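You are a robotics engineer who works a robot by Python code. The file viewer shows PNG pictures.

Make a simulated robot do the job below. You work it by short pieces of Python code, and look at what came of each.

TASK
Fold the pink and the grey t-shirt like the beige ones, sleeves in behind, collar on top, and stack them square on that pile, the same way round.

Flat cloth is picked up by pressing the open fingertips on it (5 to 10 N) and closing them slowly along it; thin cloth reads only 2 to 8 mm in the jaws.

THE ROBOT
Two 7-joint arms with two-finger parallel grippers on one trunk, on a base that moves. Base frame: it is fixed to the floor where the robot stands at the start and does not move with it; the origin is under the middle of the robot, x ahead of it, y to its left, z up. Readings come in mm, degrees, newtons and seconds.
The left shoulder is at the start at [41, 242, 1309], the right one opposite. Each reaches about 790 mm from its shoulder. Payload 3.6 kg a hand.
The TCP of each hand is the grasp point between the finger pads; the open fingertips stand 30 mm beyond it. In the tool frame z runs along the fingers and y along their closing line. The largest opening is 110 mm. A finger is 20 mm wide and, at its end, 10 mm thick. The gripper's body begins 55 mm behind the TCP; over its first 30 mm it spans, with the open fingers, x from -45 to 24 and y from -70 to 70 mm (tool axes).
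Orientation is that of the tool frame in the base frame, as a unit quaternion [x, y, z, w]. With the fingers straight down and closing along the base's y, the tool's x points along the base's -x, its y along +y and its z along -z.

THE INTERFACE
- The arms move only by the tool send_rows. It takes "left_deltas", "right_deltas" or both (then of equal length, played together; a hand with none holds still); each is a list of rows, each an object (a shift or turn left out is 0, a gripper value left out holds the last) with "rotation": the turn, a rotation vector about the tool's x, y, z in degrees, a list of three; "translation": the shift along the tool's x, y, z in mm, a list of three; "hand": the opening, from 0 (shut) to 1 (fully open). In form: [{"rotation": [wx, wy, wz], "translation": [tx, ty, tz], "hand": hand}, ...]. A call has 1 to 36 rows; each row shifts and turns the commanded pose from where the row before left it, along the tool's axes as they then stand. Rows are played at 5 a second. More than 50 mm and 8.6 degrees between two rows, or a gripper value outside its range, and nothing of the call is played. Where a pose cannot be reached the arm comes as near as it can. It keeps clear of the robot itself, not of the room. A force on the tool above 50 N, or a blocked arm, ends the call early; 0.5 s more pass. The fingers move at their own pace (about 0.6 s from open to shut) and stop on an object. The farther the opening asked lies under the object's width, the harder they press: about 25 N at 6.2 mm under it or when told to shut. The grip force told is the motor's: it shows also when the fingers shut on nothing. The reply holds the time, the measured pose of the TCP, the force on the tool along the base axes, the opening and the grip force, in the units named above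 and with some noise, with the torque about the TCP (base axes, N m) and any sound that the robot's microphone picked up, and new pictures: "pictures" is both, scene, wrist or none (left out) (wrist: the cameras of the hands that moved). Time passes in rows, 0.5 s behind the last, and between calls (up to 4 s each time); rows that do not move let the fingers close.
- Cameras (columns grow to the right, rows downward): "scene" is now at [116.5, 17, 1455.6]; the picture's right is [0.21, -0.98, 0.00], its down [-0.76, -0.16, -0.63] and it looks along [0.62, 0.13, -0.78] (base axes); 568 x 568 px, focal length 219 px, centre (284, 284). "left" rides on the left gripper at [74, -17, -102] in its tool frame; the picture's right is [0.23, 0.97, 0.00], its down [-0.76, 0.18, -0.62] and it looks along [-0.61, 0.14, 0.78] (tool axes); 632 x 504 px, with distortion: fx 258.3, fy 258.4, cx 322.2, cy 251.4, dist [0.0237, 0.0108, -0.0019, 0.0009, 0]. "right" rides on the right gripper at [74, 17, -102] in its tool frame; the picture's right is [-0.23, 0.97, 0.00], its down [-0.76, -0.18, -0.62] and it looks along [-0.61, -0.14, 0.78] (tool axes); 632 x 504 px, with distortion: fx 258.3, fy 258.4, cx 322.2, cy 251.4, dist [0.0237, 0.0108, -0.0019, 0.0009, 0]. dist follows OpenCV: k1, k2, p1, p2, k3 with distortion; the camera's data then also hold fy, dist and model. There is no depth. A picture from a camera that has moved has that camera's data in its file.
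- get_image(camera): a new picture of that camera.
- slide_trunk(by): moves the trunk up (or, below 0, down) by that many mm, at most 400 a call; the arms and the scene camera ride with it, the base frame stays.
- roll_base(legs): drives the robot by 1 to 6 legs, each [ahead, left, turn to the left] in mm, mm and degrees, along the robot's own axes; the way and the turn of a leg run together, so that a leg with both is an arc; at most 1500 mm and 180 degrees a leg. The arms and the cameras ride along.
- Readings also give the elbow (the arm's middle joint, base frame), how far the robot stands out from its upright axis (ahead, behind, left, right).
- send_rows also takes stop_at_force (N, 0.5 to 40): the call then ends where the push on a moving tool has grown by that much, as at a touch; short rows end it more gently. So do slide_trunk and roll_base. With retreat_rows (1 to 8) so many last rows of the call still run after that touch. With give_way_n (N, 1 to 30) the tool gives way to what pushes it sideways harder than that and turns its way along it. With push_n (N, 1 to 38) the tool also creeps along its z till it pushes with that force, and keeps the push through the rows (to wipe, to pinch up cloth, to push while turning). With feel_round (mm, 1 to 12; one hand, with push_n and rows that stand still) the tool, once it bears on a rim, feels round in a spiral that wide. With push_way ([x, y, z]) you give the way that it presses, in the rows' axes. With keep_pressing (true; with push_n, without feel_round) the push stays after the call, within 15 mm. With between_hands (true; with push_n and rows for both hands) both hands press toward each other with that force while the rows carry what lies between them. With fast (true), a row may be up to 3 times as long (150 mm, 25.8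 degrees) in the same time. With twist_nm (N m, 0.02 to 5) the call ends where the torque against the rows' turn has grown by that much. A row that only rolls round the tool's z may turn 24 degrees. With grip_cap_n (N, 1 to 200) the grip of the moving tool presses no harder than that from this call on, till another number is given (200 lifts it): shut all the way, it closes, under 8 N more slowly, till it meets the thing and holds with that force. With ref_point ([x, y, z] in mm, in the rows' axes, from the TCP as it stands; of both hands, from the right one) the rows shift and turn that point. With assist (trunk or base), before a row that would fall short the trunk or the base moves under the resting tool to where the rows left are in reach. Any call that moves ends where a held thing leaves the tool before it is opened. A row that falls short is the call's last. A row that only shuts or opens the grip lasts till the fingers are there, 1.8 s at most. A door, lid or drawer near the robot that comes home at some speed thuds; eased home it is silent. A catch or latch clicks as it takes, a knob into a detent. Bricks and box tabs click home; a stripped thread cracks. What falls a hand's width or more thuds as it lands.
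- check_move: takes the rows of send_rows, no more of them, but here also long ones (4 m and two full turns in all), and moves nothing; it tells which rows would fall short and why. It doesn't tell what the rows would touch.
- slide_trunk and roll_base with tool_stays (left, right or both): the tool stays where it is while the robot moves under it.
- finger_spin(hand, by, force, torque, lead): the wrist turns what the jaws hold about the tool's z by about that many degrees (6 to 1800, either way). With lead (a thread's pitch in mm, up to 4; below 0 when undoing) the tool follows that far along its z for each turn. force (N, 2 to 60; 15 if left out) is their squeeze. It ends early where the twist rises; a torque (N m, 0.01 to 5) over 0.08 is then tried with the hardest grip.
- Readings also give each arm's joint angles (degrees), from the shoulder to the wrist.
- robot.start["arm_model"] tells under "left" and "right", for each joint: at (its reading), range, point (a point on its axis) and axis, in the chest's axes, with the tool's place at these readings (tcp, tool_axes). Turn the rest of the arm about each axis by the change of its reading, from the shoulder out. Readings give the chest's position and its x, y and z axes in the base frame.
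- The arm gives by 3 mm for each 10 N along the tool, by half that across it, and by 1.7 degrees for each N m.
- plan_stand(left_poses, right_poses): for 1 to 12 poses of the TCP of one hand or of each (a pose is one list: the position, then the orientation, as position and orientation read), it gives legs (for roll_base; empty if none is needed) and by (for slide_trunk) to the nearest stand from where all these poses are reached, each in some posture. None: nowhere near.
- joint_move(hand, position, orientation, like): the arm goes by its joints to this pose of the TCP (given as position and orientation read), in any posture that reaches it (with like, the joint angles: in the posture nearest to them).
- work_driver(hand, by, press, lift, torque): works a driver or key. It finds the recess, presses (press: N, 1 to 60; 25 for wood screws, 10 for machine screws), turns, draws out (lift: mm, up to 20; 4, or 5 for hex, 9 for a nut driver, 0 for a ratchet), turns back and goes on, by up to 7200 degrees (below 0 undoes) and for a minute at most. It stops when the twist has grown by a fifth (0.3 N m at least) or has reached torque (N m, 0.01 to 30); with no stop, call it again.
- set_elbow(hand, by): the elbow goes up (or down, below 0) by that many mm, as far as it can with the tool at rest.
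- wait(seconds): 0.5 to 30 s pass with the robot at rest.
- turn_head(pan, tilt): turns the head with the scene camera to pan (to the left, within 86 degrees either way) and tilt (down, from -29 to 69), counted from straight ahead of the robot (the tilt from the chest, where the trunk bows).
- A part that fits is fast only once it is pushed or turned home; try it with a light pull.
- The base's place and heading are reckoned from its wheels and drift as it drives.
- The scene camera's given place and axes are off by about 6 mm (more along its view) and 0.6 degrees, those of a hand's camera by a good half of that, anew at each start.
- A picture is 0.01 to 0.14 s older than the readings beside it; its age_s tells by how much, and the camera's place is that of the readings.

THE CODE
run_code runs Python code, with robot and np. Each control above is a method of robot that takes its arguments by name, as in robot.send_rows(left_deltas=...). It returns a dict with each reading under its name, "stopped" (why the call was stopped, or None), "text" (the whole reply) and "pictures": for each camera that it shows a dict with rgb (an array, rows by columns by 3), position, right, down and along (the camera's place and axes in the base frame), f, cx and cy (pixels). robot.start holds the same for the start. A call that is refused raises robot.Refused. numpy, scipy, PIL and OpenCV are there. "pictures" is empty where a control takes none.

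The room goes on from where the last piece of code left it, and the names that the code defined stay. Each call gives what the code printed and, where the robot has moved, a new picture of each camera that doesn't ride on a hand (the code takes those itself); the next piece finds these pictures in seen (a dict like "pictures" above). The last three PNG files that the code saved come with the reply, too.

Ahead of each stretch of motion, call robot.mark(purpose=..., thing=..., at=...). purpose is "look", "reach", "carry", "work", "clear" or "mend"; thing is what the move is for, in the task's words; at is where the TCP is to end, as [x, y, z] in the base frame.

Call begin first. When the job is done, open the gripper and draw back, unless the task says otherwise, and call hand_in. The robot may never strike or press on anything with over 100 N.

Request:
begin()

```text
The code runs in /workdir/runs/start0.
t: 0.0
left_position: [378.7, 217.2, 1022.9]
left_orientation: [-0.004, 1.0, -0.003, -0.002]
left_wrist_force: [0.0, 0.0, 0.0]
left_torque: [0.0, 0.0, 0.0]
left_gripper_width: 110.2
left_finger_force: 0.0
left_joint angles: [56.4, 49.7, -64.4, 119.9, 109.5, -120.5, 105.1]
left_elbow: [226.0, 463.1, 1185.0]
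right_position: [280.8, -65.8, 1057.1]
right_orientation: [0.003, 1.0, 0.002, 0.003]
right_wrist_force: [0.0, 0.0, 0.0]
right_torque: [0.0, 0.0, 0.0]
right_gripper_width: 110.2
right_finger_force: 0.0
right_joint angles: [75.4, 25.9, -86.8, 131.2, -146.4, 119.6, -116.5]
right_elbow: [321.0, -352.1, 1220.0]
trunk travel left (down, up): [-423.0, 340.0]
robot x, y, heading: [-2.4, -2.6, 0.0]
stands out: [440.0, 270.0, 540.0, 410.0]
chest position: [22.1, 0.0, 1310.0]
chest axes: [[0.9982, 0.0, -0.0602], [0.0, 1.0, -0.0001], [0.0602, 0.0001, 0.9982]]
head pan, tilt: [12.2, 50.8]
at 0 s; pictures: scene
```

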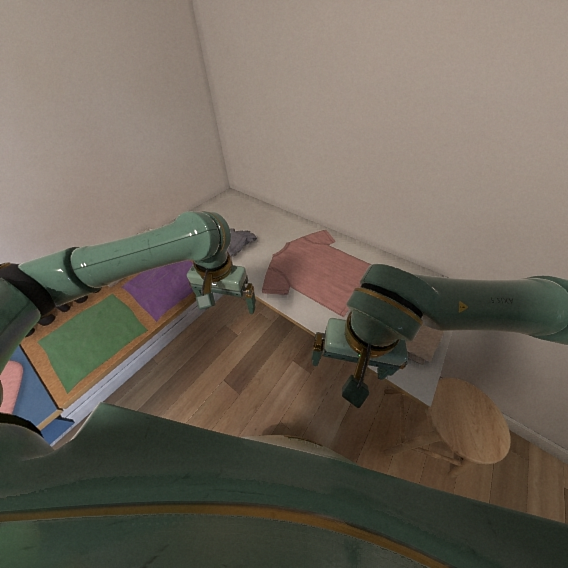

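```python
from PIL import Image
import cv2, json
print(robot.start.keys())
print(robot.start['arm_model'])
def save(p,name,scale=1):
    im=Image.fromarray(p['rgb'])
    if scale!=1: im=im.resize((int(im.width*scale),int(im.height*scale)),Image.LANCZOS)
    im.save(name)
P={}
for c in ['scene','left','right']:
    r=robot.get_image(camera=c)
    p=r['pictures'][c]; P[c]=p
    print(c,{k:v for k,v in p.items() if k!='rgb'})
    save(p,c+'.png',2)
print(r['text'])
```

```text
dict_keys(['stopped', 'text', 't', 'left_position', 'left_orientation', 'left_wrist_force', 'left_torque', 'left_gripper_width', 'left_finger_force', 'left_joint angles', 'left_elbow', 'right_position', 'right_orientation', 'right_wrist_force', 'right_torque', 'right_gripper_width', 'right_finger_force', 'right_joint angles', 'right_elbow', 'trunk travel left (down, up)', 'robot x, y, heading', 'stands out', 'chest position', 'chest axes', 'head pan, tilt', 'pictures', 'arm_model'])
{'left': {'at': [56.4, 49.7, -64.38, 119.89, 109.45, -120.49, 105.1], 'range': [[-66.0, 170.0], [-23.0, 147.0], [-147.0, 147.0], [2.0, 144.0], [-164.0, 164.0], [-164.0, 164.0], [-172.0, 172.0]], 'point': [[19.4, 173.6, 0.2], [19.4, 241.6, 0.3], [69.9, 313.0, -33.2], [211.3, 462.6, -111.9], [276.8, 391.7, -106.4], [362.1, 218.3, -74.9], [365.2, 217.9, -129.9]], 'axis': [[0.0, -1.0, -0.0001], [0.5531, -0.0001, 0.8331], [-0.5389, -0.7627, 0.3577], [-0.224, -0.2796, -0.9336], [-0.4354, 0.8857, -0.1608], [-0.8651, 0.2211, 0.4502], [-0.0571, 0.0061, 0.9984]], 'slides': [False, False, False, False, False, False, False], 'tcp': [372.9, 217.1, -264.6], 'tool_axes': [[-0.9983, -0.009, -0.057], [-0.0086, 0.9999, -0.0066], [0.0571, -0.0061, -0.9984]]}, 'right': {'at': [75.43, 25.88, -86.77, 131.21, -146.41, 119.6, -116.53], 'range':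 [[-66.0, 170.0], [-23.0, 147.0], [-147.0, 147.0], [2.0, 144.0], [-164.0, 164.0], [-164.0, 164.0], [-172.0, 172.0]], 'point': [[19.4, -173.8, 0.2], [19.4, -241.8, 0.2], [101.0, -282.7, -20.9], [303.9, -351.8, -71.9], [308.7, -255.3, -68.0], [260.5, -66.7, -46.9], [264.2, -66.5, -101.8]], 'axis': [[0.0, -1.0, -0.0001], [-0.2512, 0.0001, -0.9679], [0.8709, -0.4365, -0.226], [0.227, -0.0507, 0.9726], [-0.2458, 0.9633, 0.1076], [-0.7382, 0.3921, -0.5489], [0.0662, 0.0036, -0.9978]], 'slides': [False, False, False, False, False, False, False], 'tcp': [273.1, -66.0, -236.5], 'tool_axes': [[-0.9978, 0.0047, -0.0662], [0.0044, 1.0, 0.0039], [0.0662, 0.0036, -0.9978]]}}
scene {'position': array([ 116.5,   17. , 1455.6]), 'right': array([ 0.2117, -0.9773,  0.    ]), 'down': array([-0.7578, -0.1641, -0.6315]), 'along': array([ 0.6172,  0.1337, -0.7754]), 'f': 219.4, 'cx': 284.0, 'cy': 284.0, 'age_s': 0.11}
left {'position': array([ 305.1,  200.1, 1125.5]), 'right': array([-0.2362,  0.9717, -0.0052]), 'down': array([0.7613, 0.1884, 0.6205]), 'along': array([ 0.604 ,  0.1426, -0.7842]), 'f': 258.3, 'cx': 322.2, 'cy': 251.4, 'fy': 258.4, 'dist': array([ 0.0237,  0.0108, -0.0019,  0.0009,  0.    ]), 'model': 'radial', 'age_s': 0.106}
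right {'position': array([ 206.5,  -48.2, 1157.9]), 'right': array([0.2316, 0.9728, 0.0055]), 'down': array([ 0.7563, -0.1836,  0.6279]), 'along': array([ 0.6118, -0.1413, -0.7783]), 'f': 258.3, 'cx': 322.2, 'cy': 251.4, 'fy': 258.4, 'dist': array([ 0.0237,  0.0108, -0.0019,  0.0009,  0.    ]), 'model': 'radial', 'age_s': 0.133}
taken
at 0 s; pictures: scene.png, left.png, right.png
```

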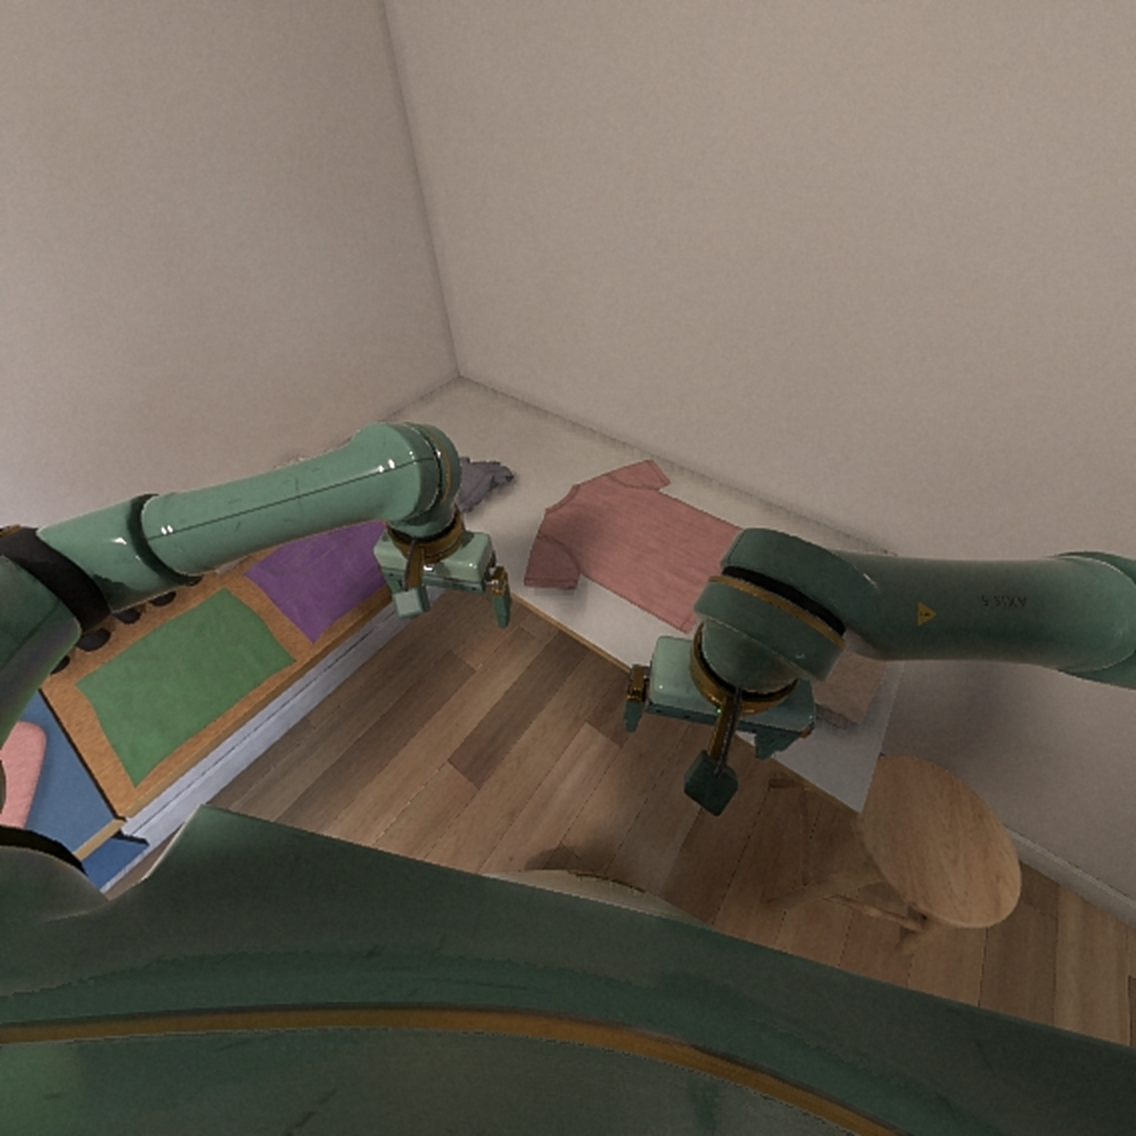

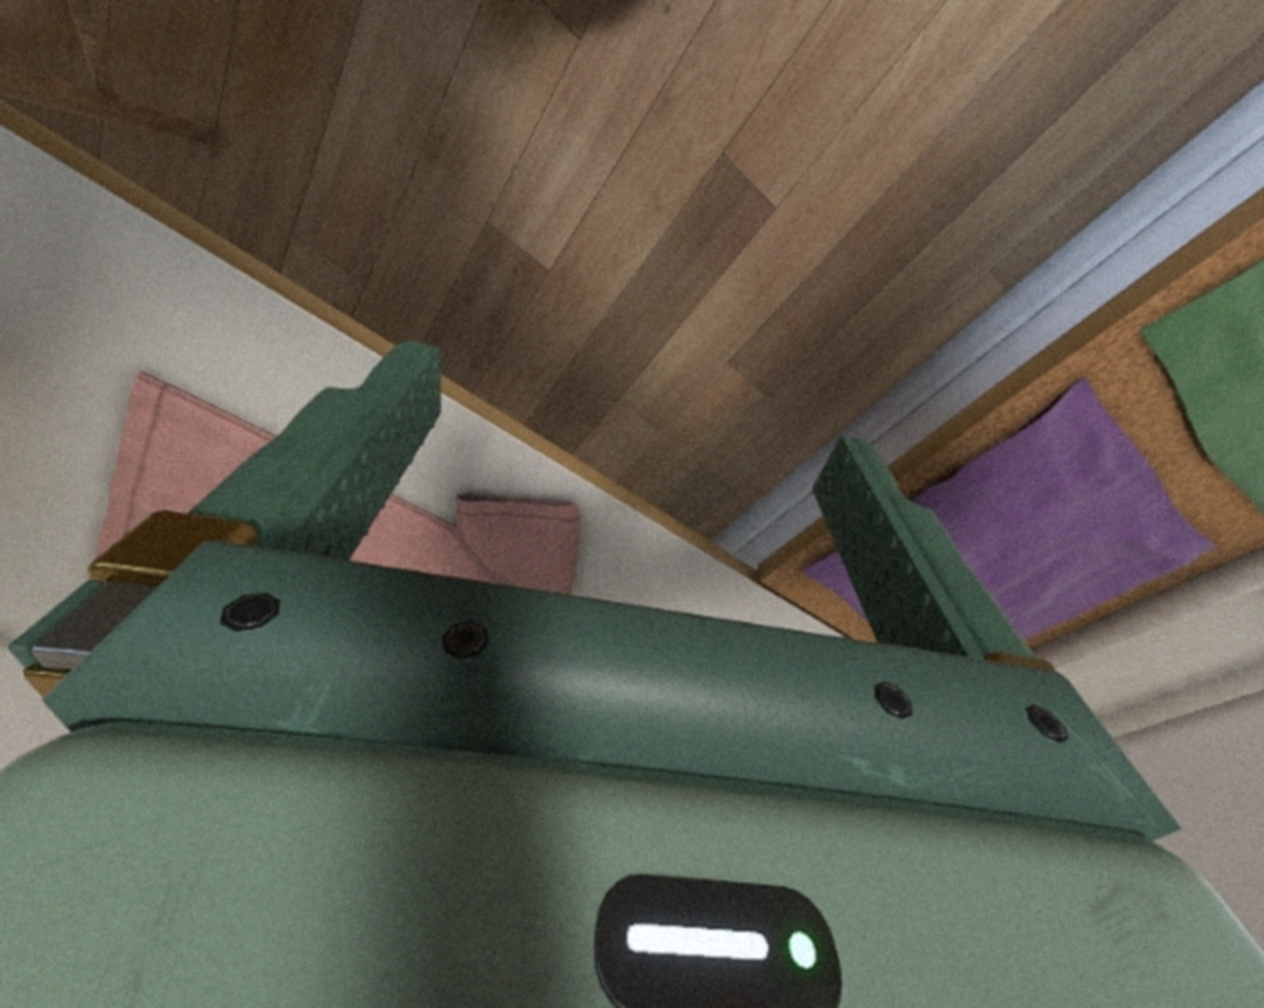

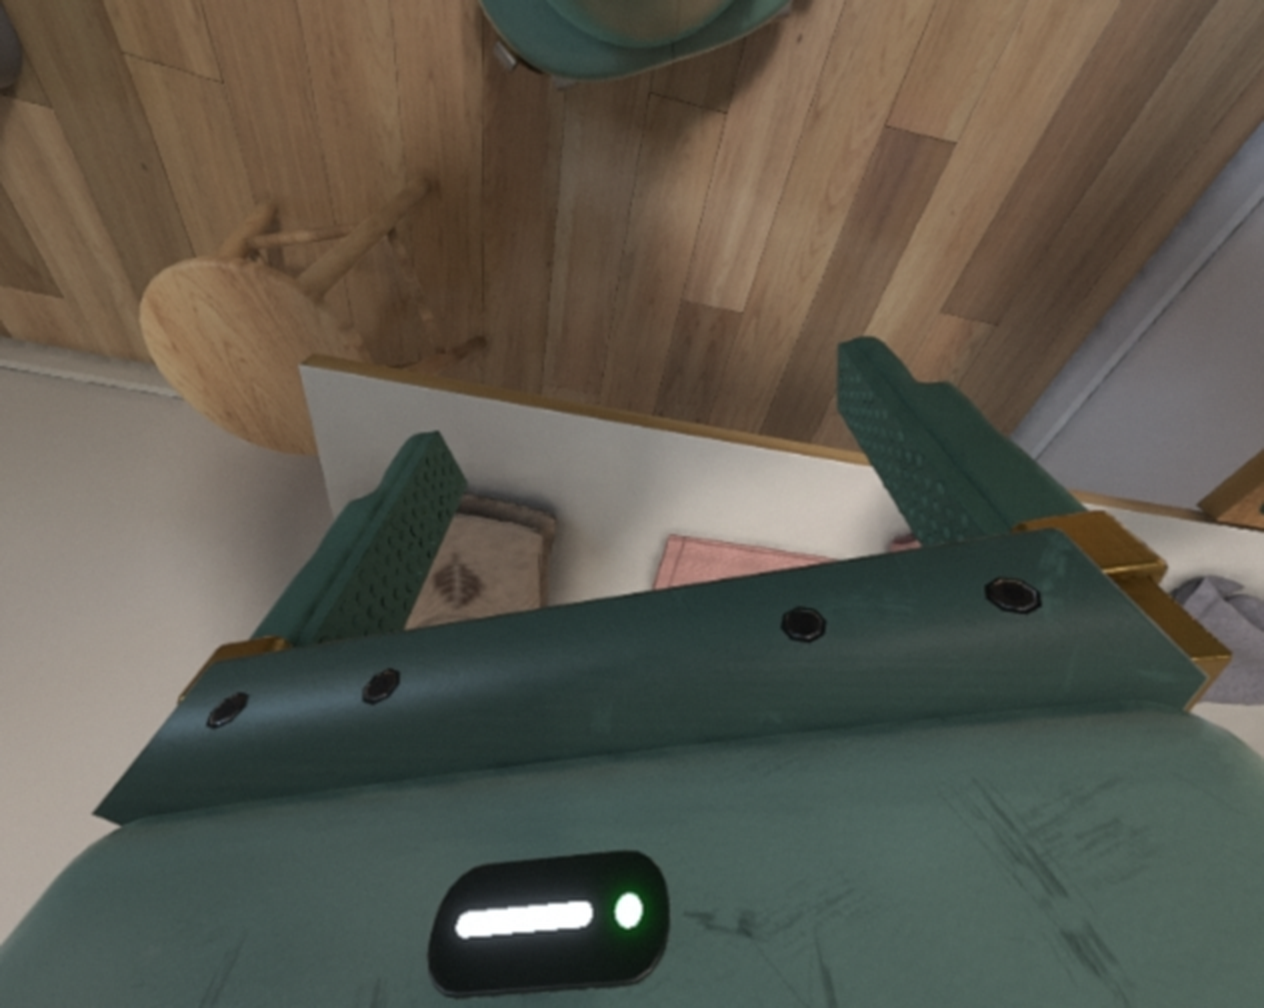

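```python
from scipy.spatial.transform import Rotation as Rot
def ray(p,u,v):
    if 'dist' in p:
        K=np.array([[p['f'],0,p['cx']],[0,p['fy'],p['cy']],[0,0,1]])
        x,y=cv2.undistortPoints(np.array([[[u,v]]],float),K,np.array(p['dist'])).ravel()
    else:
        x=(u-p['cx'])/p['f']; y=(v-p['cy'])/p['f']
    d=x*p['right']+y*p['down']+p['along']
    return np.array(p['position'],float),d/np.linalg.norm(d)
def onz(p,u,v,z):
    o,d=ray(p,u,v); return o+d*(z-o[2])/d[2]
def tri(obs):
    A=np.zeros((3,3));b=np.zeros(3);R=[]
    for p,u,v in obs:
        o,d=ray(p,u,v);M=np.eye(3)-np.outer(d,d);A+=M;b+=M@o;R.append((o,M))
    x=np.linalg.solve(A,b)
    return x.round(1),[round(float(np.linalg.norm(M@(x-o))),1) for o,M in R]
def proj(p,X):
    X=np.atleast_2d(X)-p['position']
    c=np.stack([X@p['right'],X@p['down'],X@p['along']],1)
    x=c[:,0]/c[:,2];y=c[:,1]/c[:,2]
    if 'dist' in p:
        k1,k2,p1,p2,k3=p['dist'];r2=x*x+y*y;g=1+k1*r2+k2*r2**2+k3*r2**3
        x,y=x*g+2*p1*x*y+p2*(r2+2*x*x),y*g+p1*(r2+2*y*y)+2*p2*x*y
        return np.stack([x*p['f']+p['cx'],y*p['fy']+p['cy']],1),c[:,2]
    return np.stack([x*p['f']+p['cx'],y*p['f']+p['cy']],1),c[:,2]
S,L,R_=P['scene'],P['left'],P['right']
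print('table corner',tri([(S,431,406.5),(R_,150.5,182.5)]))
print('hem',tri([(S,346,316.5),(L,70.5,186),(R_,334.5,267.5)]))
print('sl1',tri([(S,262,292.5),(L,289.5,252.5)]))
print('sl2',tri([(S,288,294.5),(L,229.5,248)]))
def crop(p,box,name,scale=5):
    im=Image.fromarray(p['rgb']).crop(box); im=im.resize((im.width*scale,im.height*scale),Image.BICUBIC); im.save(name)
crop(S,(190,170,470,430),'c.png',4)
```

```text
table corner (array([ 324. , -367.2,  746.5]), [3.6, 3.6])
hem (array([ 549. , -107.2,  780.7]), [7.0, 4.9, 4.6])
sl1 (array([602.9, 210.4, 764.6]), [2.7, 2.7])
sl2 (array([609.3, 107.8, 773.9]), [1.7, 1.7])
at 0 s; pictures: c.png
```

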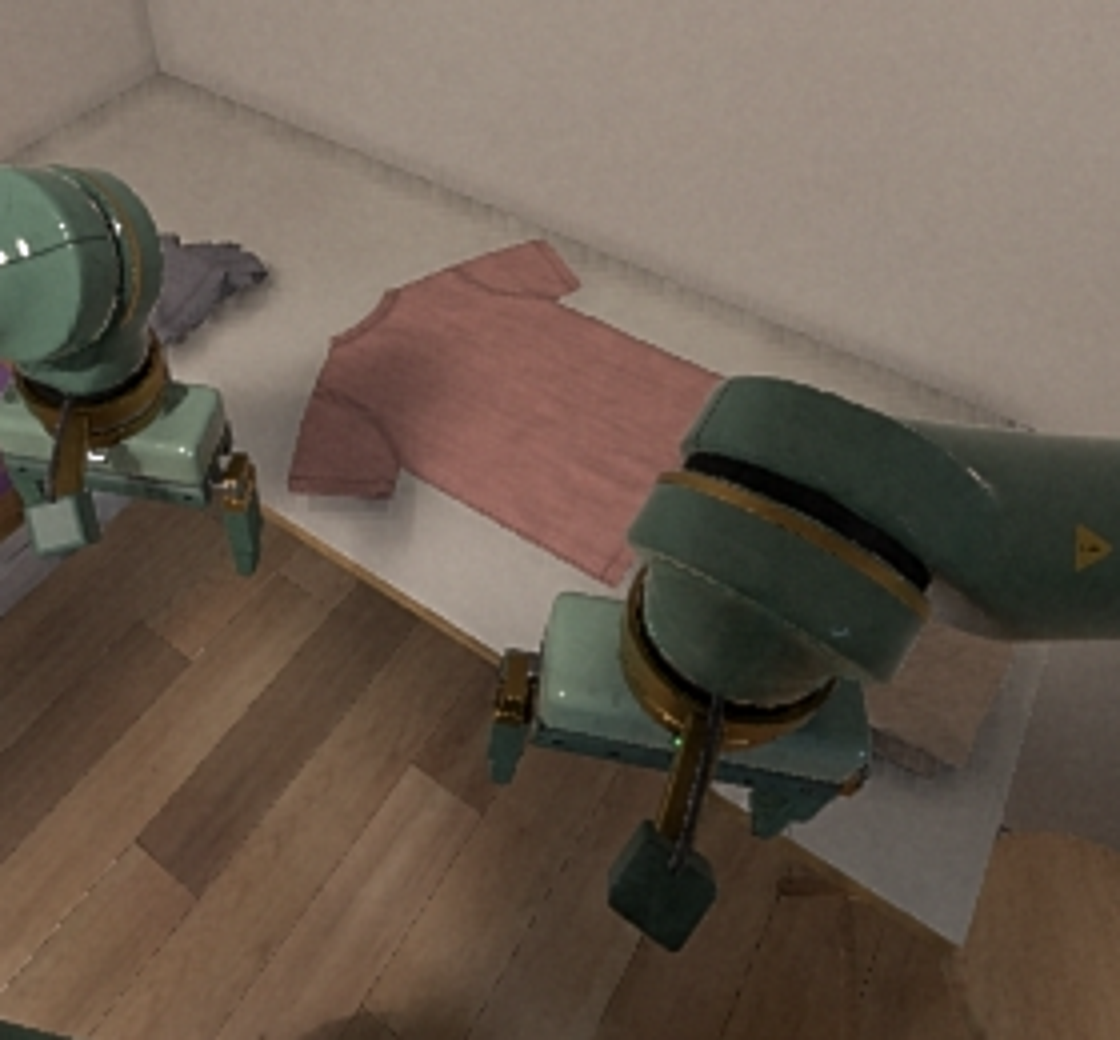

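```python
from PIL import ImageDraw
def ortho(p,z,xr,yr,name=None,res=1.0,grid=100,F=None):
    # image up = +x, image left = +y (in frame F: (origin xy, angle))
    xs=np.arange(xr[1],xr[0],-res);ys=np.arange(yr[1],yr[0],-res)
    X,Y=np.meshgrid(xs,ys,indexing='ij')
    if F is not None:
        o,a=F;c,s=np.cos(np.radians(a)),np.sin(np.radians(a))
        X,Y=o[0]+c*X-s*Y,o[1]+s*X+c*Y
    uv,d=proj(p,np.stack([X.ravel(),Y.ravel(),np.full(X.size,z)],1))
    uv[d<1]=-10
    m=uv.reshape(X.shape+(2,)).astype(np.float32)
    im=cv2.remap(p['rgb'],m[...,0],m[...,1],cv2.INTER_CUBIC)
    if name:
        I=Image.fromarray(im);D=ImageDraw.Draw(I,'RGBA')
        for x in range(int(np.ceil(xr[0]/grid)*grid),int(xr[1])+1,grid):
            r=(xr[1]-x)/res;D.line([(0,r),(I.width,r)],fill=(255,255,0,70));D.text((2,r),str(x),fill=(255,255,0,255))
        for y in range(int(np.ceil(yr[0]/grid)*grid),int(yr[1])+1,grid):
            c=(yr[1]-y)/res;D.line([(c,0),(c,I.height)],fill=(255,255,0,70));D.text((c+2,2),str(y),fill=(255,255,0,255))
        I.save(name)
    return im
ortho(S,760,(-300,1400),(-800,1300),'o1.png',1.6);
ortho(R_,760,(-300,1400),(-800,1300),'o2.png',1.6);
ortho(L,760,(-300,1400),(-800,1300),'o3.png',1.6);
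```

```text
at 0 s; pictures: o1.png, o2.png, o3.png
```

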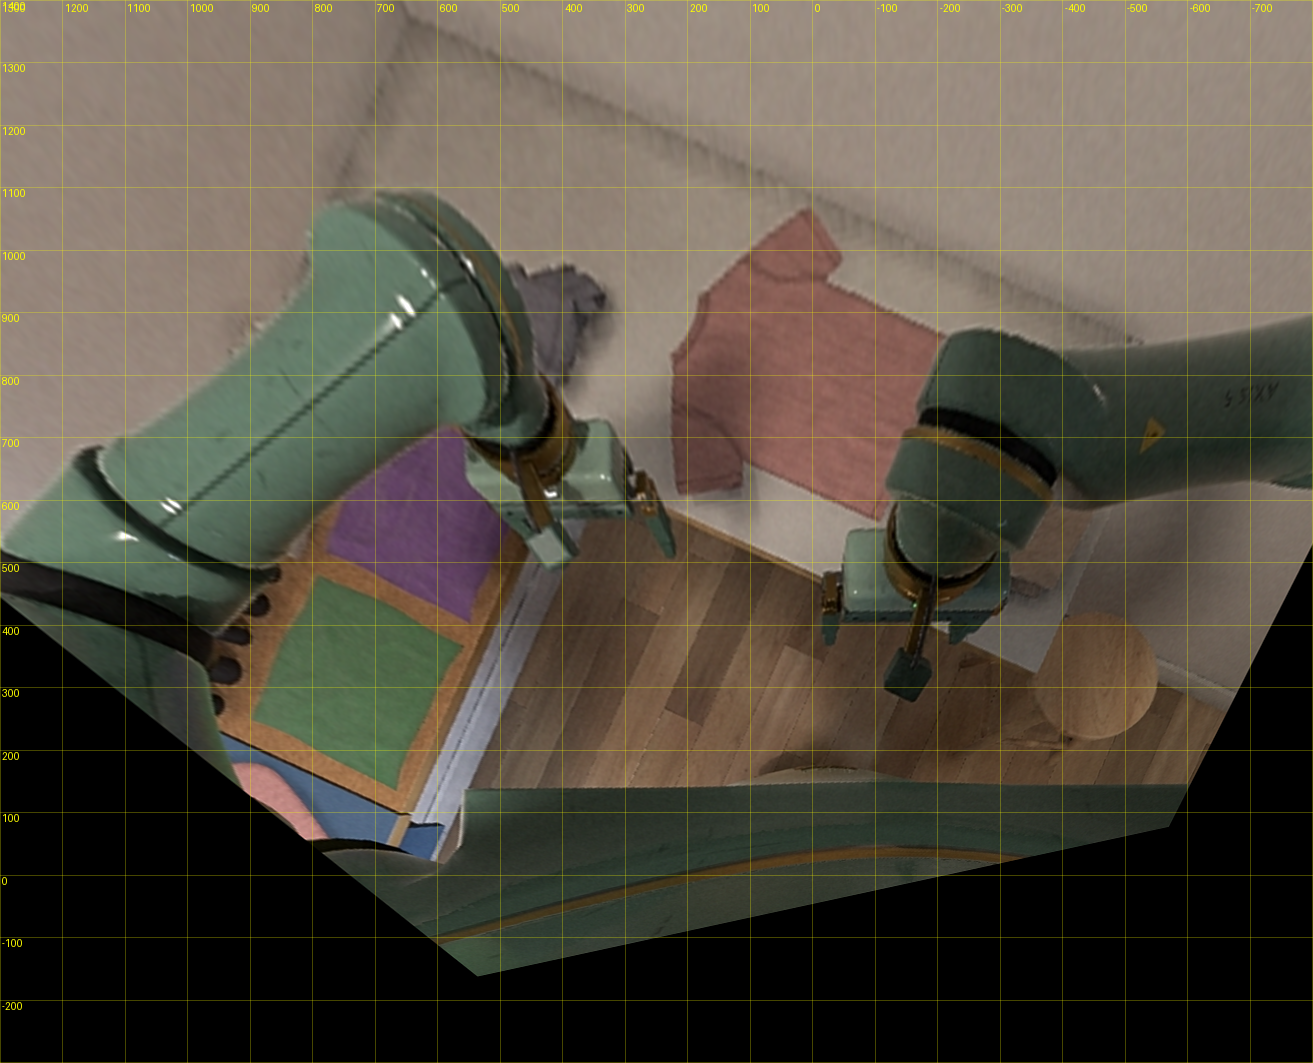

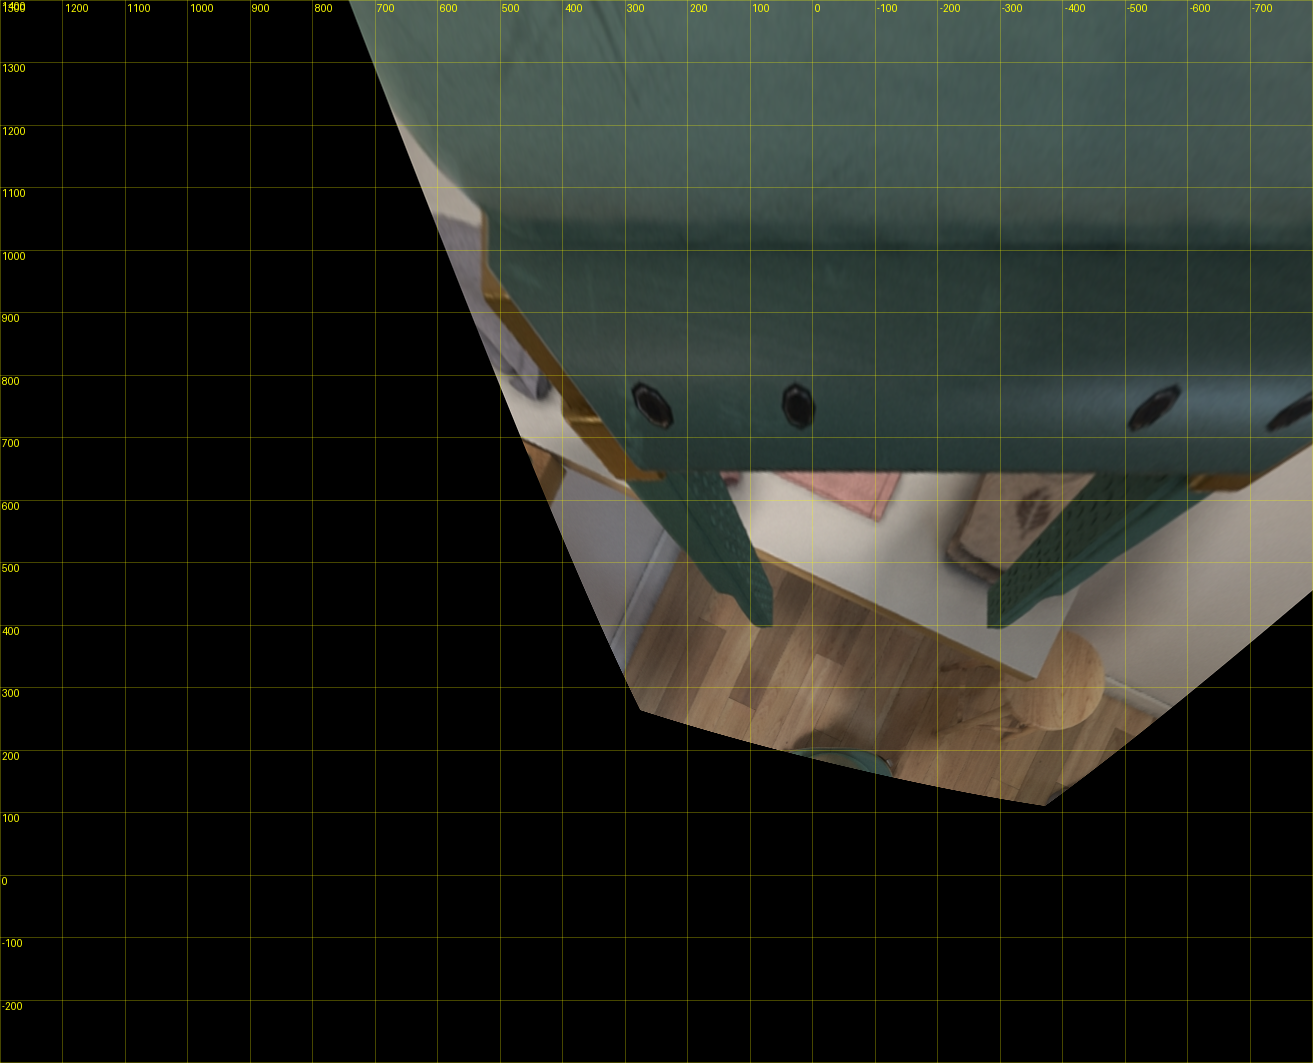

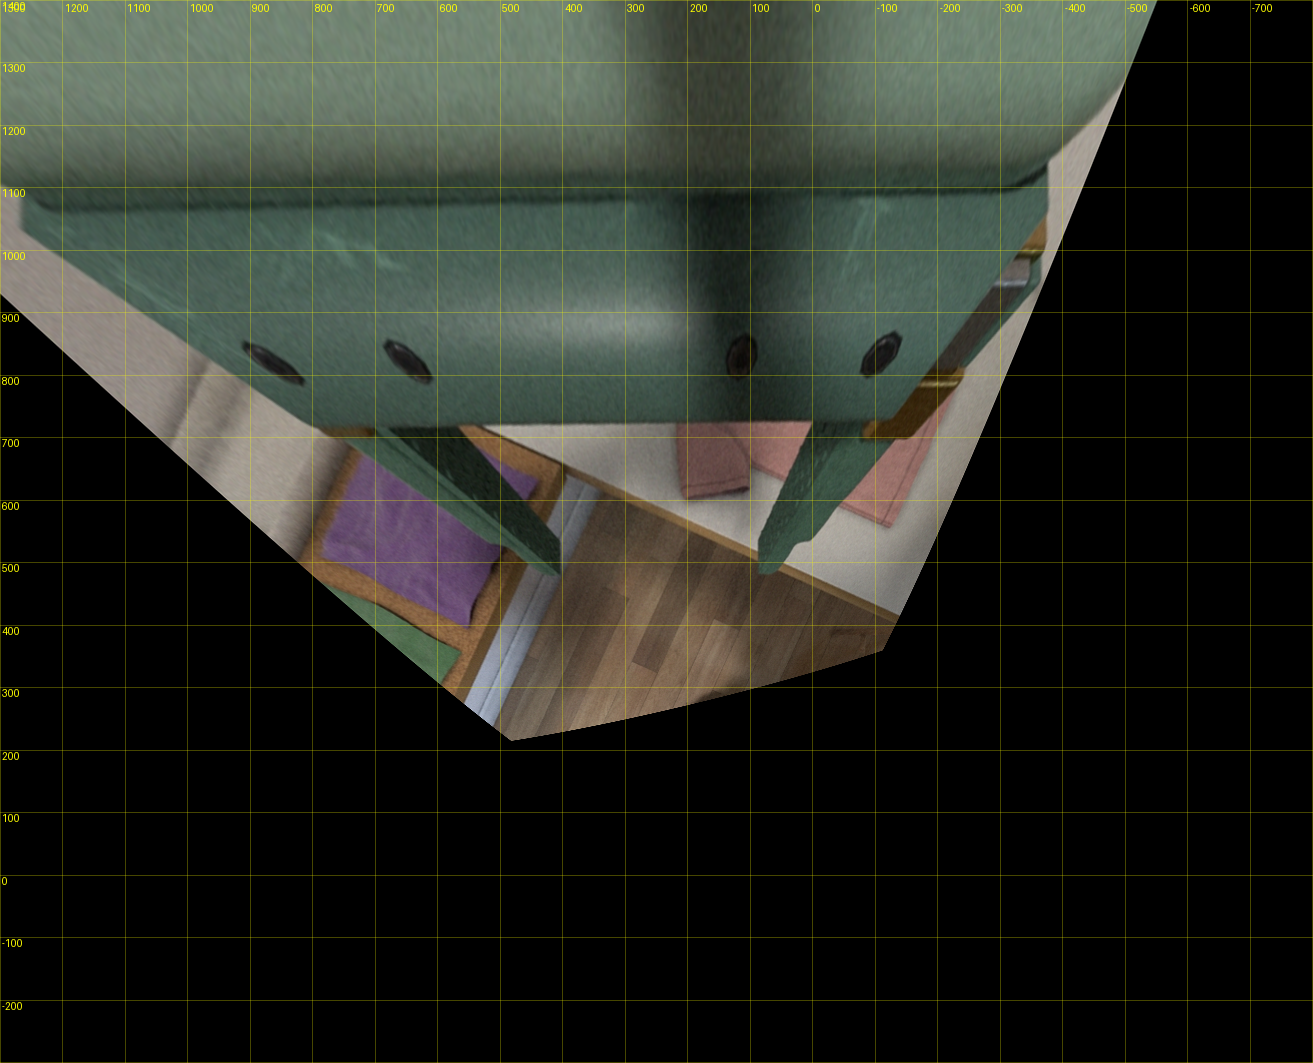

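```python
TF=((0,0),-24.0)
ortho(S,755,(-100,1300),(-600,1300),'o1.png',1.5,F=TF);
def Rz(a): return Rot.from_euler('z',a,degrees=True)
def T2B(p): return Rz(TF[1]).apply(np.array(p,float))
def B2T(p): return Rz(-TF[1]).apply(np.array(p,float))
DOWN=Rot.from_quat([0,1,0,0])
def ori(yaw=0,pitch=0,roll=0):
    # in T frame; pitch>0: fingers lean to +x (away from the robot), roll>0: fingers lean to +y
    return Rz(TF[1])*Rot.from_euler('y',-pitch,degrees=True)*Rot.from_euler('x',roll,degrees=True)*Rz(yaw)*DOWN
def pose(p,R): return list(T2B(p))+list(R.as_quat())
for pit in (0,20,35):
    r=robot.plan_stand(left_poses=[pose([930,430,785],ori(0,pit)),pose([520,430,785],ori(0,0))],right_poses=[pose([880,130,785],ori(0,pit)),pose([560,130,785],ori(0,0))])
    print(pit,r['text'])
print(tri([(S,470,403),(R_,122,178)]))
```

```text
0 legs: None
by: None
20 legs: [[375.0, 0.0, 0.0], [0.0, 0.0, -15.0]]
by: -100.0
35 legs: [[375.0, 0.0, 0.0], [0.0, 0.0, -15.0]]
by: -100.0
(array([ 347.1, -487. ,  692.2]), [37.0, 37.0])
at 0 s; pictures: scene, o1.png
```

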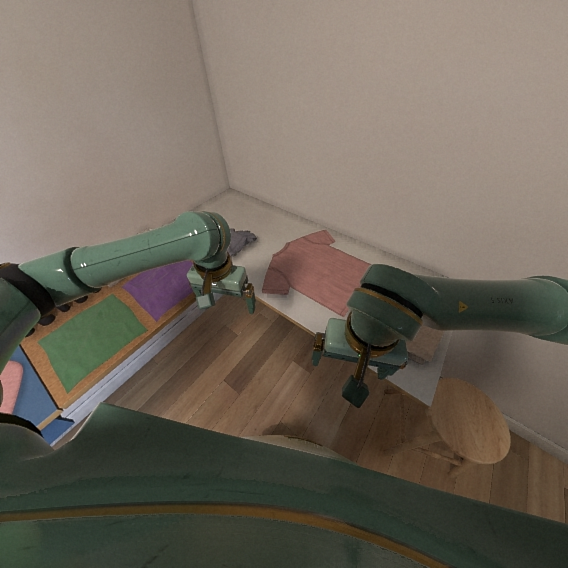

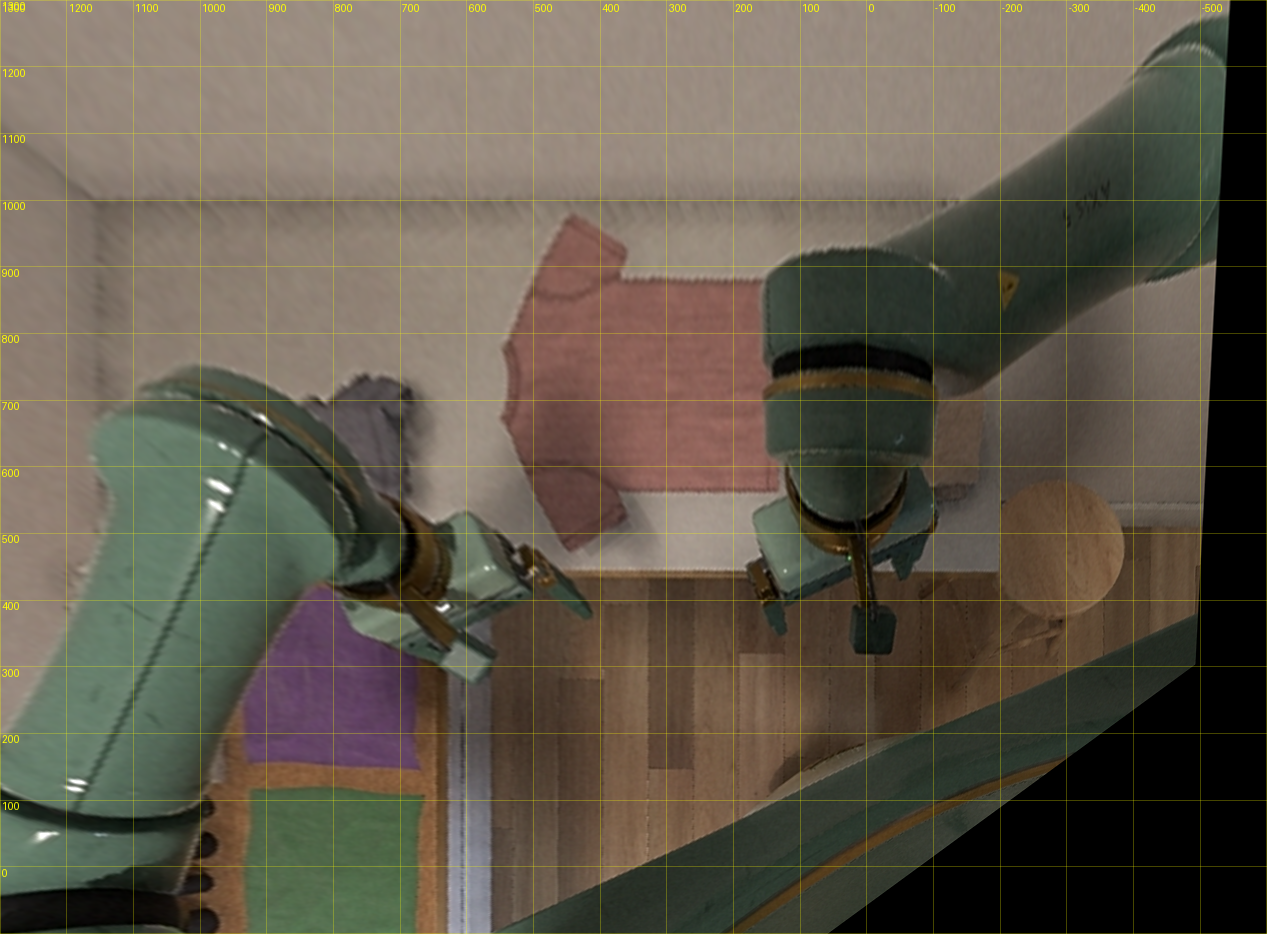

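```python
for z in (100,200,300,400): print(z,onz(R_,290,39,z).round(),onz(R_,245,12,z).round(),onz(R_,390,6,z).round())
AM=robot.start['arm_model']
def fk(hand,q):
    m=AM[hand];Rm=np.eye(3);t=np.zeros(3);pts=[];axs=[]
    for i in range(7):
        a=np.array(m['axis'][i]);a=a/np.linalg.norm(a);p=np.array(m['point'][i])
        pts.append(Rm@p+t);axs.append(Rm@a)
        Ri=Rot.from_rotvec(a*np.radians(q[i]-m['at'][i])).as_matrix()
        t=t+Rm@(p-Ri@p);Rm=Rm@Ri
    return Rm@np.array(m['tcp'])+t,Rm@np.array(m['tool_axes']).T,np.array(pts),np.array(axs)
def ik(hand,p,Rm,q0,it=120):
    q=np.array(q0,float);rg=np.array(AM[hand]['range'])
    for k in range(it):
        x,Rx,pts,axs=fk(hand,q)
        e=np.r_[p-x,200*Rot.from_matrix(Rm@Rx.T).as_rotvec()]
        if np.linalg.norm(e)<0.5: break
        J=np.vstack([np.cross(axs,x-pts).T,200*axs.T])
        w=np.ones(7)
        for _ in range(2):
            Jw=J*w;dq=np.degrees(w*(Jw.T@np.linalg.solve(Jw@Jw.T+300*np.eye(6),e)))
            w[((q<=rg[:,0]+3)&(dq<0))|((q>=rg[:,1]-3)&(dq>0))]=0
        dq*=min(1,12/max(1e-9,np.abs(dq).max()));q=np.clip(q+dq,rg[:,0]+3,rg[:,1]-3)
    return q,np.linalg.norm(e)
for h in ('left','right'):
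    x,Rx,pts,axs=fk(h,AM[h]['at']);print(h,pts.round(),np.linalg.norm(pts[3]-pts[1]),np.linalg.norm(pts[5]-pts[3]),np.linalg.norm(x-pts[5]))
# reach map in chest frame (chest upright)
for dz in (-525,-425,-325,-225):
  for pit in (0,20,35):
    Rm=(Rot.from_euler('y',-pit,degrees=True)*DOWN).as_matrix()
    ok=[];q=AM['left']['at']
    for x in range(200,900,25):
        q2,e=ik('left',np.array([x,150,dz]),Rm,q)
        if e<2: ok.append(x);q=q2
    print(dz,pit,ok[:1],ok[-1:])
```

```text
100 [ 187. -141.  100.] [ 102. -252.  100.] [189. 165. 100.]
200 [ 189. -133.  200.] [ 112. -233.  200.] [190. 145. 200.]
300 [ 191. -124.  300.] [ 122. -214.  300.] [192. 125. 300.]
400 [ 193. -115.  400.] [ 131. -195.  400.] [194. 105. 400.]
left [[  19.  174.    0.]
 [  19.  242.    0.]
 [  70.  313.  -33.]
 [ 211.  463. -112.]
 [ 277.  392. -106.]
 [ 362.  218.  -75.]
 [ 365.  218. -130.]] 313.4572538640636 289.4687029714957 190.0109733673295
right [[  19. -174.    0.]
 [  19. -242.    0.]
 [ 101. -283.  -21.]
 [ 304. -352.  -72.]
 [ 309. -255.  -68.]
 [ 260.  -67.  -47.]
 [ 264.  -66. -102.]] 313.43047075866764 289.4660083671311 190.01949899944478
-525 0 [200] [500]
-525 20 [200] [550]
-525 35 [200] [575]
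-425 0 [200] [550]
-425 20 [200] [625]
-425 35 [200] [650]
-325 0 [225] [600]
-325 20 [275] [650]
-325 35 [300] [700]
-225 0 [275] [600]
-225 20 [325] [675]
-225 35 [375] [700]
at 0 s; pictures: none, as the robot has not moved
```

```python
ST=dict(robot.start)
def upd(r):
    global ST
    for k,v in r.items():
        if k not in('pictures',): ST[k]=v
    return r
def cur(h): return B2T(ST[h+'_position']),Rot.from_quat(ST[h+'_orientation'])
def baseT():
    x,y,a=ST['robot x, y, heading'];return B2T([x,y,0])[:2],a-TF[1]
def leg_to(xT,yT,hT=0):
    x,y,a=ST['robot x, y, heading']
    d=Rz(-a).apply(T2B([xT,yT,0])-np.array([x,y,0]))[:2];th=np.radians(hT+TF[1]-a)
    if abs(th)>1e-4:
        V=np.array([[np.sin(th)/th,-(1-np.cos(th))/th],[(1-np.cos(th))/th,np.sin(th)/th]]);d=np.linalg.solve(V,d)
    return [float(d[0]),float(d[1]),float(np.degrees(th))]
def show(r=None):
    if r is not None:
        print('stopped:',r['stopped'])
        extra=[l for l in r['text'].split('\n') if not any(l.startswith(k) for k in ('t:','left_','right_','trunk travel','robot x','stands out','chest','head pan'))]
        if extra: print(' | '.join(extra))
    for h in('left','right'):
        p,R=cur(h);z=B2T(R.apply([0,0,1]));y=B2T(R.apply([0,1,0]))
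        print(h,p.round(1),'z',z.round(2),'y',y.round(2),'F',B2T(ST[h+'_wrist_force']).round(1),'w',ST[h+'_gripper_width'],'g',ST[h+'_finger_force'],'q',np.round(ST[h+'_joint angles']).astype(int),'el',B2T(ST[h+'_elbow']).round())
    print('t',ST['t'],'base',np.round(baseT()[0]),round(baseT()[1],1),'chest',B2T(ST['chest position']).round(),'bow',round(float(np.degrees(np.arcsin(-ST['chest axes'][0][2]))),1),ST['trunk travel left (down, up)'])
def mark(purpose,thing,pT): robot.mark(purpose=purpose,thing=thing,at=[float(v) for v in T2B(pT)])
lg=leg_to(190,270);print(lg)
mark('reach','pink t-shirt',[570,490,1023])
r=upd(robot.roll_base(legs=[lg]));show(r);print(r['text'])
S=r['pictures']['scene']
ortho(S,755,(200,1100),(-500,1200),'o1.png',1.3,F=TF);
```

```text
[245.58266099776273, 229.31158500297556, -24.000000000000004]
stopped: None
left [ 572.   486.5 1023.4] z [-0. -0. -1.] y [ 0.  1. -0.] F [0.1 0.  0. ] w 110.2 g 0.0 q [  56   50  -64  120  110 -120  105] el [ 422.  733. 1186.]
right [ 471.8  203.9 1056.9] z [ 0.01  0.   -1.  ] y [0.01 1.   0.  ] F [-0.3  0.3  0.3] w 110.2 g 0.0 q [  75   26  -87  131 -146  120 -117] el [ 510.  -82. 1220.]
t 3.4 base [196. 270.] -0.4 chest [ 214.  272. 1310.] bow 3.4 [-423.0, 340.0]
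t: 3.4
left_position: [720.4, 211.8, 1023.4]
left_orientation: [0.208, 0.978, -0.002, -0.002]
left_wrist_force: [0.1, 0.0, 0.0]
left_torque: [0.01, 0.02, 0.0]
left_gripper_width: 110.2
left_finger_force: 0.0
left_joint angles: [56.4, 49.7, -64.4, 119.9, 109.5, -120.5, 105.1]
left_elbow: [684.0, 498.0, 1186.0]
right_position: [514.0, -5.6, 1056.9]
right_orientation: [0.214, 0.977, 0.001, 0.003]
right_wrist_force: [-0.2, 0.4, 0.3]
right_torque: [-0.05, -0.02, 0.0]
right_gripper_width: 110.2
right_finger_force: 0.0
right_joint angles: [75.4, 25.9, -86.8, 131.2, -146.4, 119.6, -116.6]
right_elbow: [432.8, -282.0, 1219.7]
trunk travel left (down, up): [-423.0, 340.0]
robot x, y, heading: [288.7, 166.6, -24.4]
stands out: [440.0, 320.0, 530.0, 410.0]
chest position: [305.7, 161.6, 1309.9]
chest axes: [[0.9086, -0.4134, -0.0597], [0.4141, 0.9102, 0.0003], [0.0542, -0.025, 0.9982]]
head pan, tilt: [12.2, 50.8]
at 3 s; pictures: scene, o1.png
```

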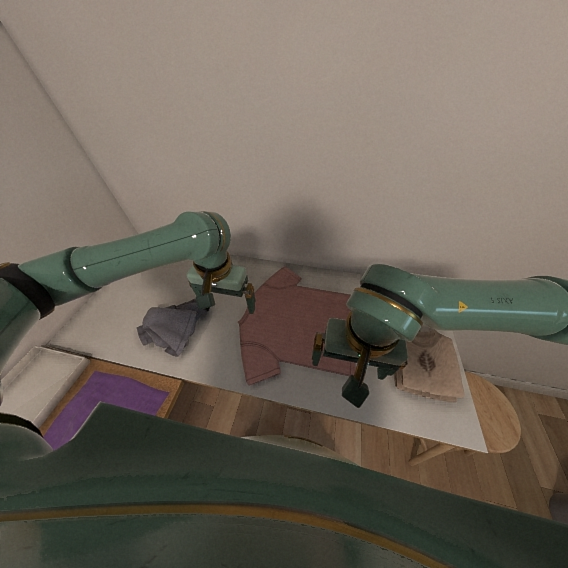

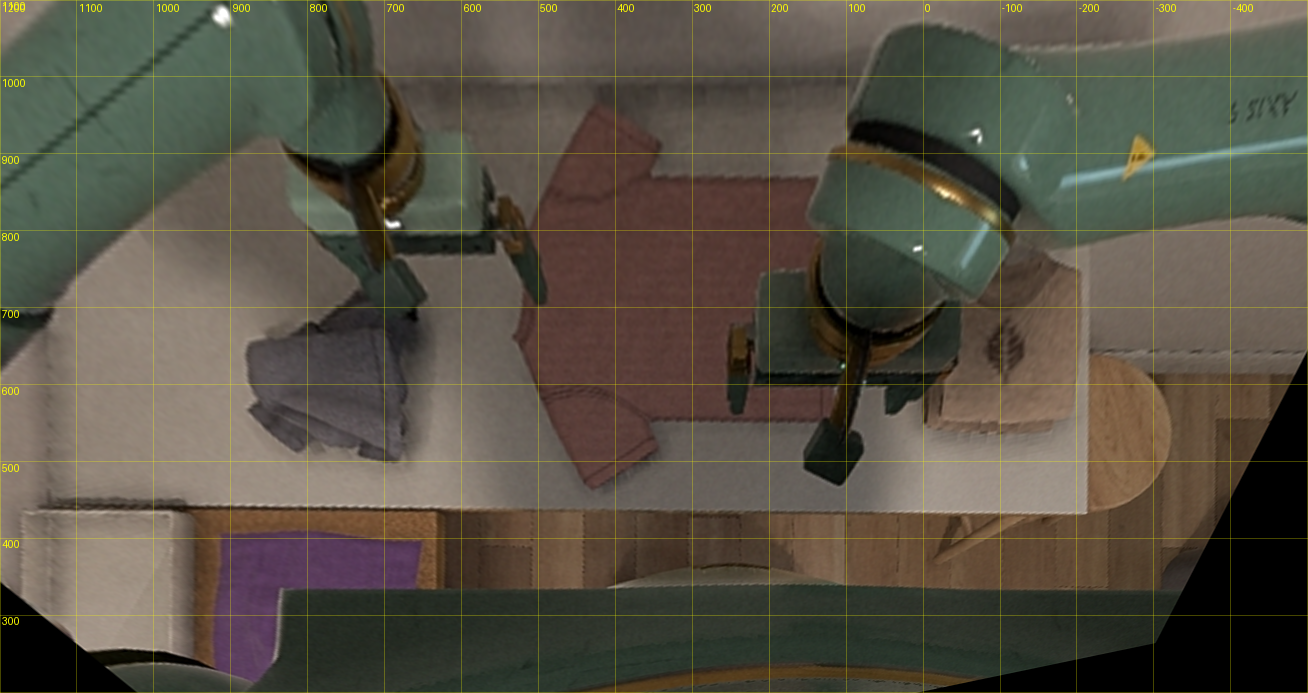

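```python
def snap(c,n=4):
    ps=[robot.get_image(camera=c)['pictures'][c] for _ in range(n)]
    p=dict(ps[-1]);p['rgb']=np.mean([q['rgb'].astype(float) for q in ps],0).round().astype(np.uint8);return p
P1={c:snap(c,6) for c in('scene','left','right')}
def gain(p,g):
    q=dict(p);q['rgb']=np.clip(p['rgb'].astype(float)*g,0,255).astype(np.uint8);return q
crop(gain(P1['scene'],1.5),(370,300,500,460),'c.png',7)
save(P1['left'],'left.png',2);save(P1['right'],'right.png',2)
```

```text
at 3 s; pictures: c.png, left.png, right.png
```

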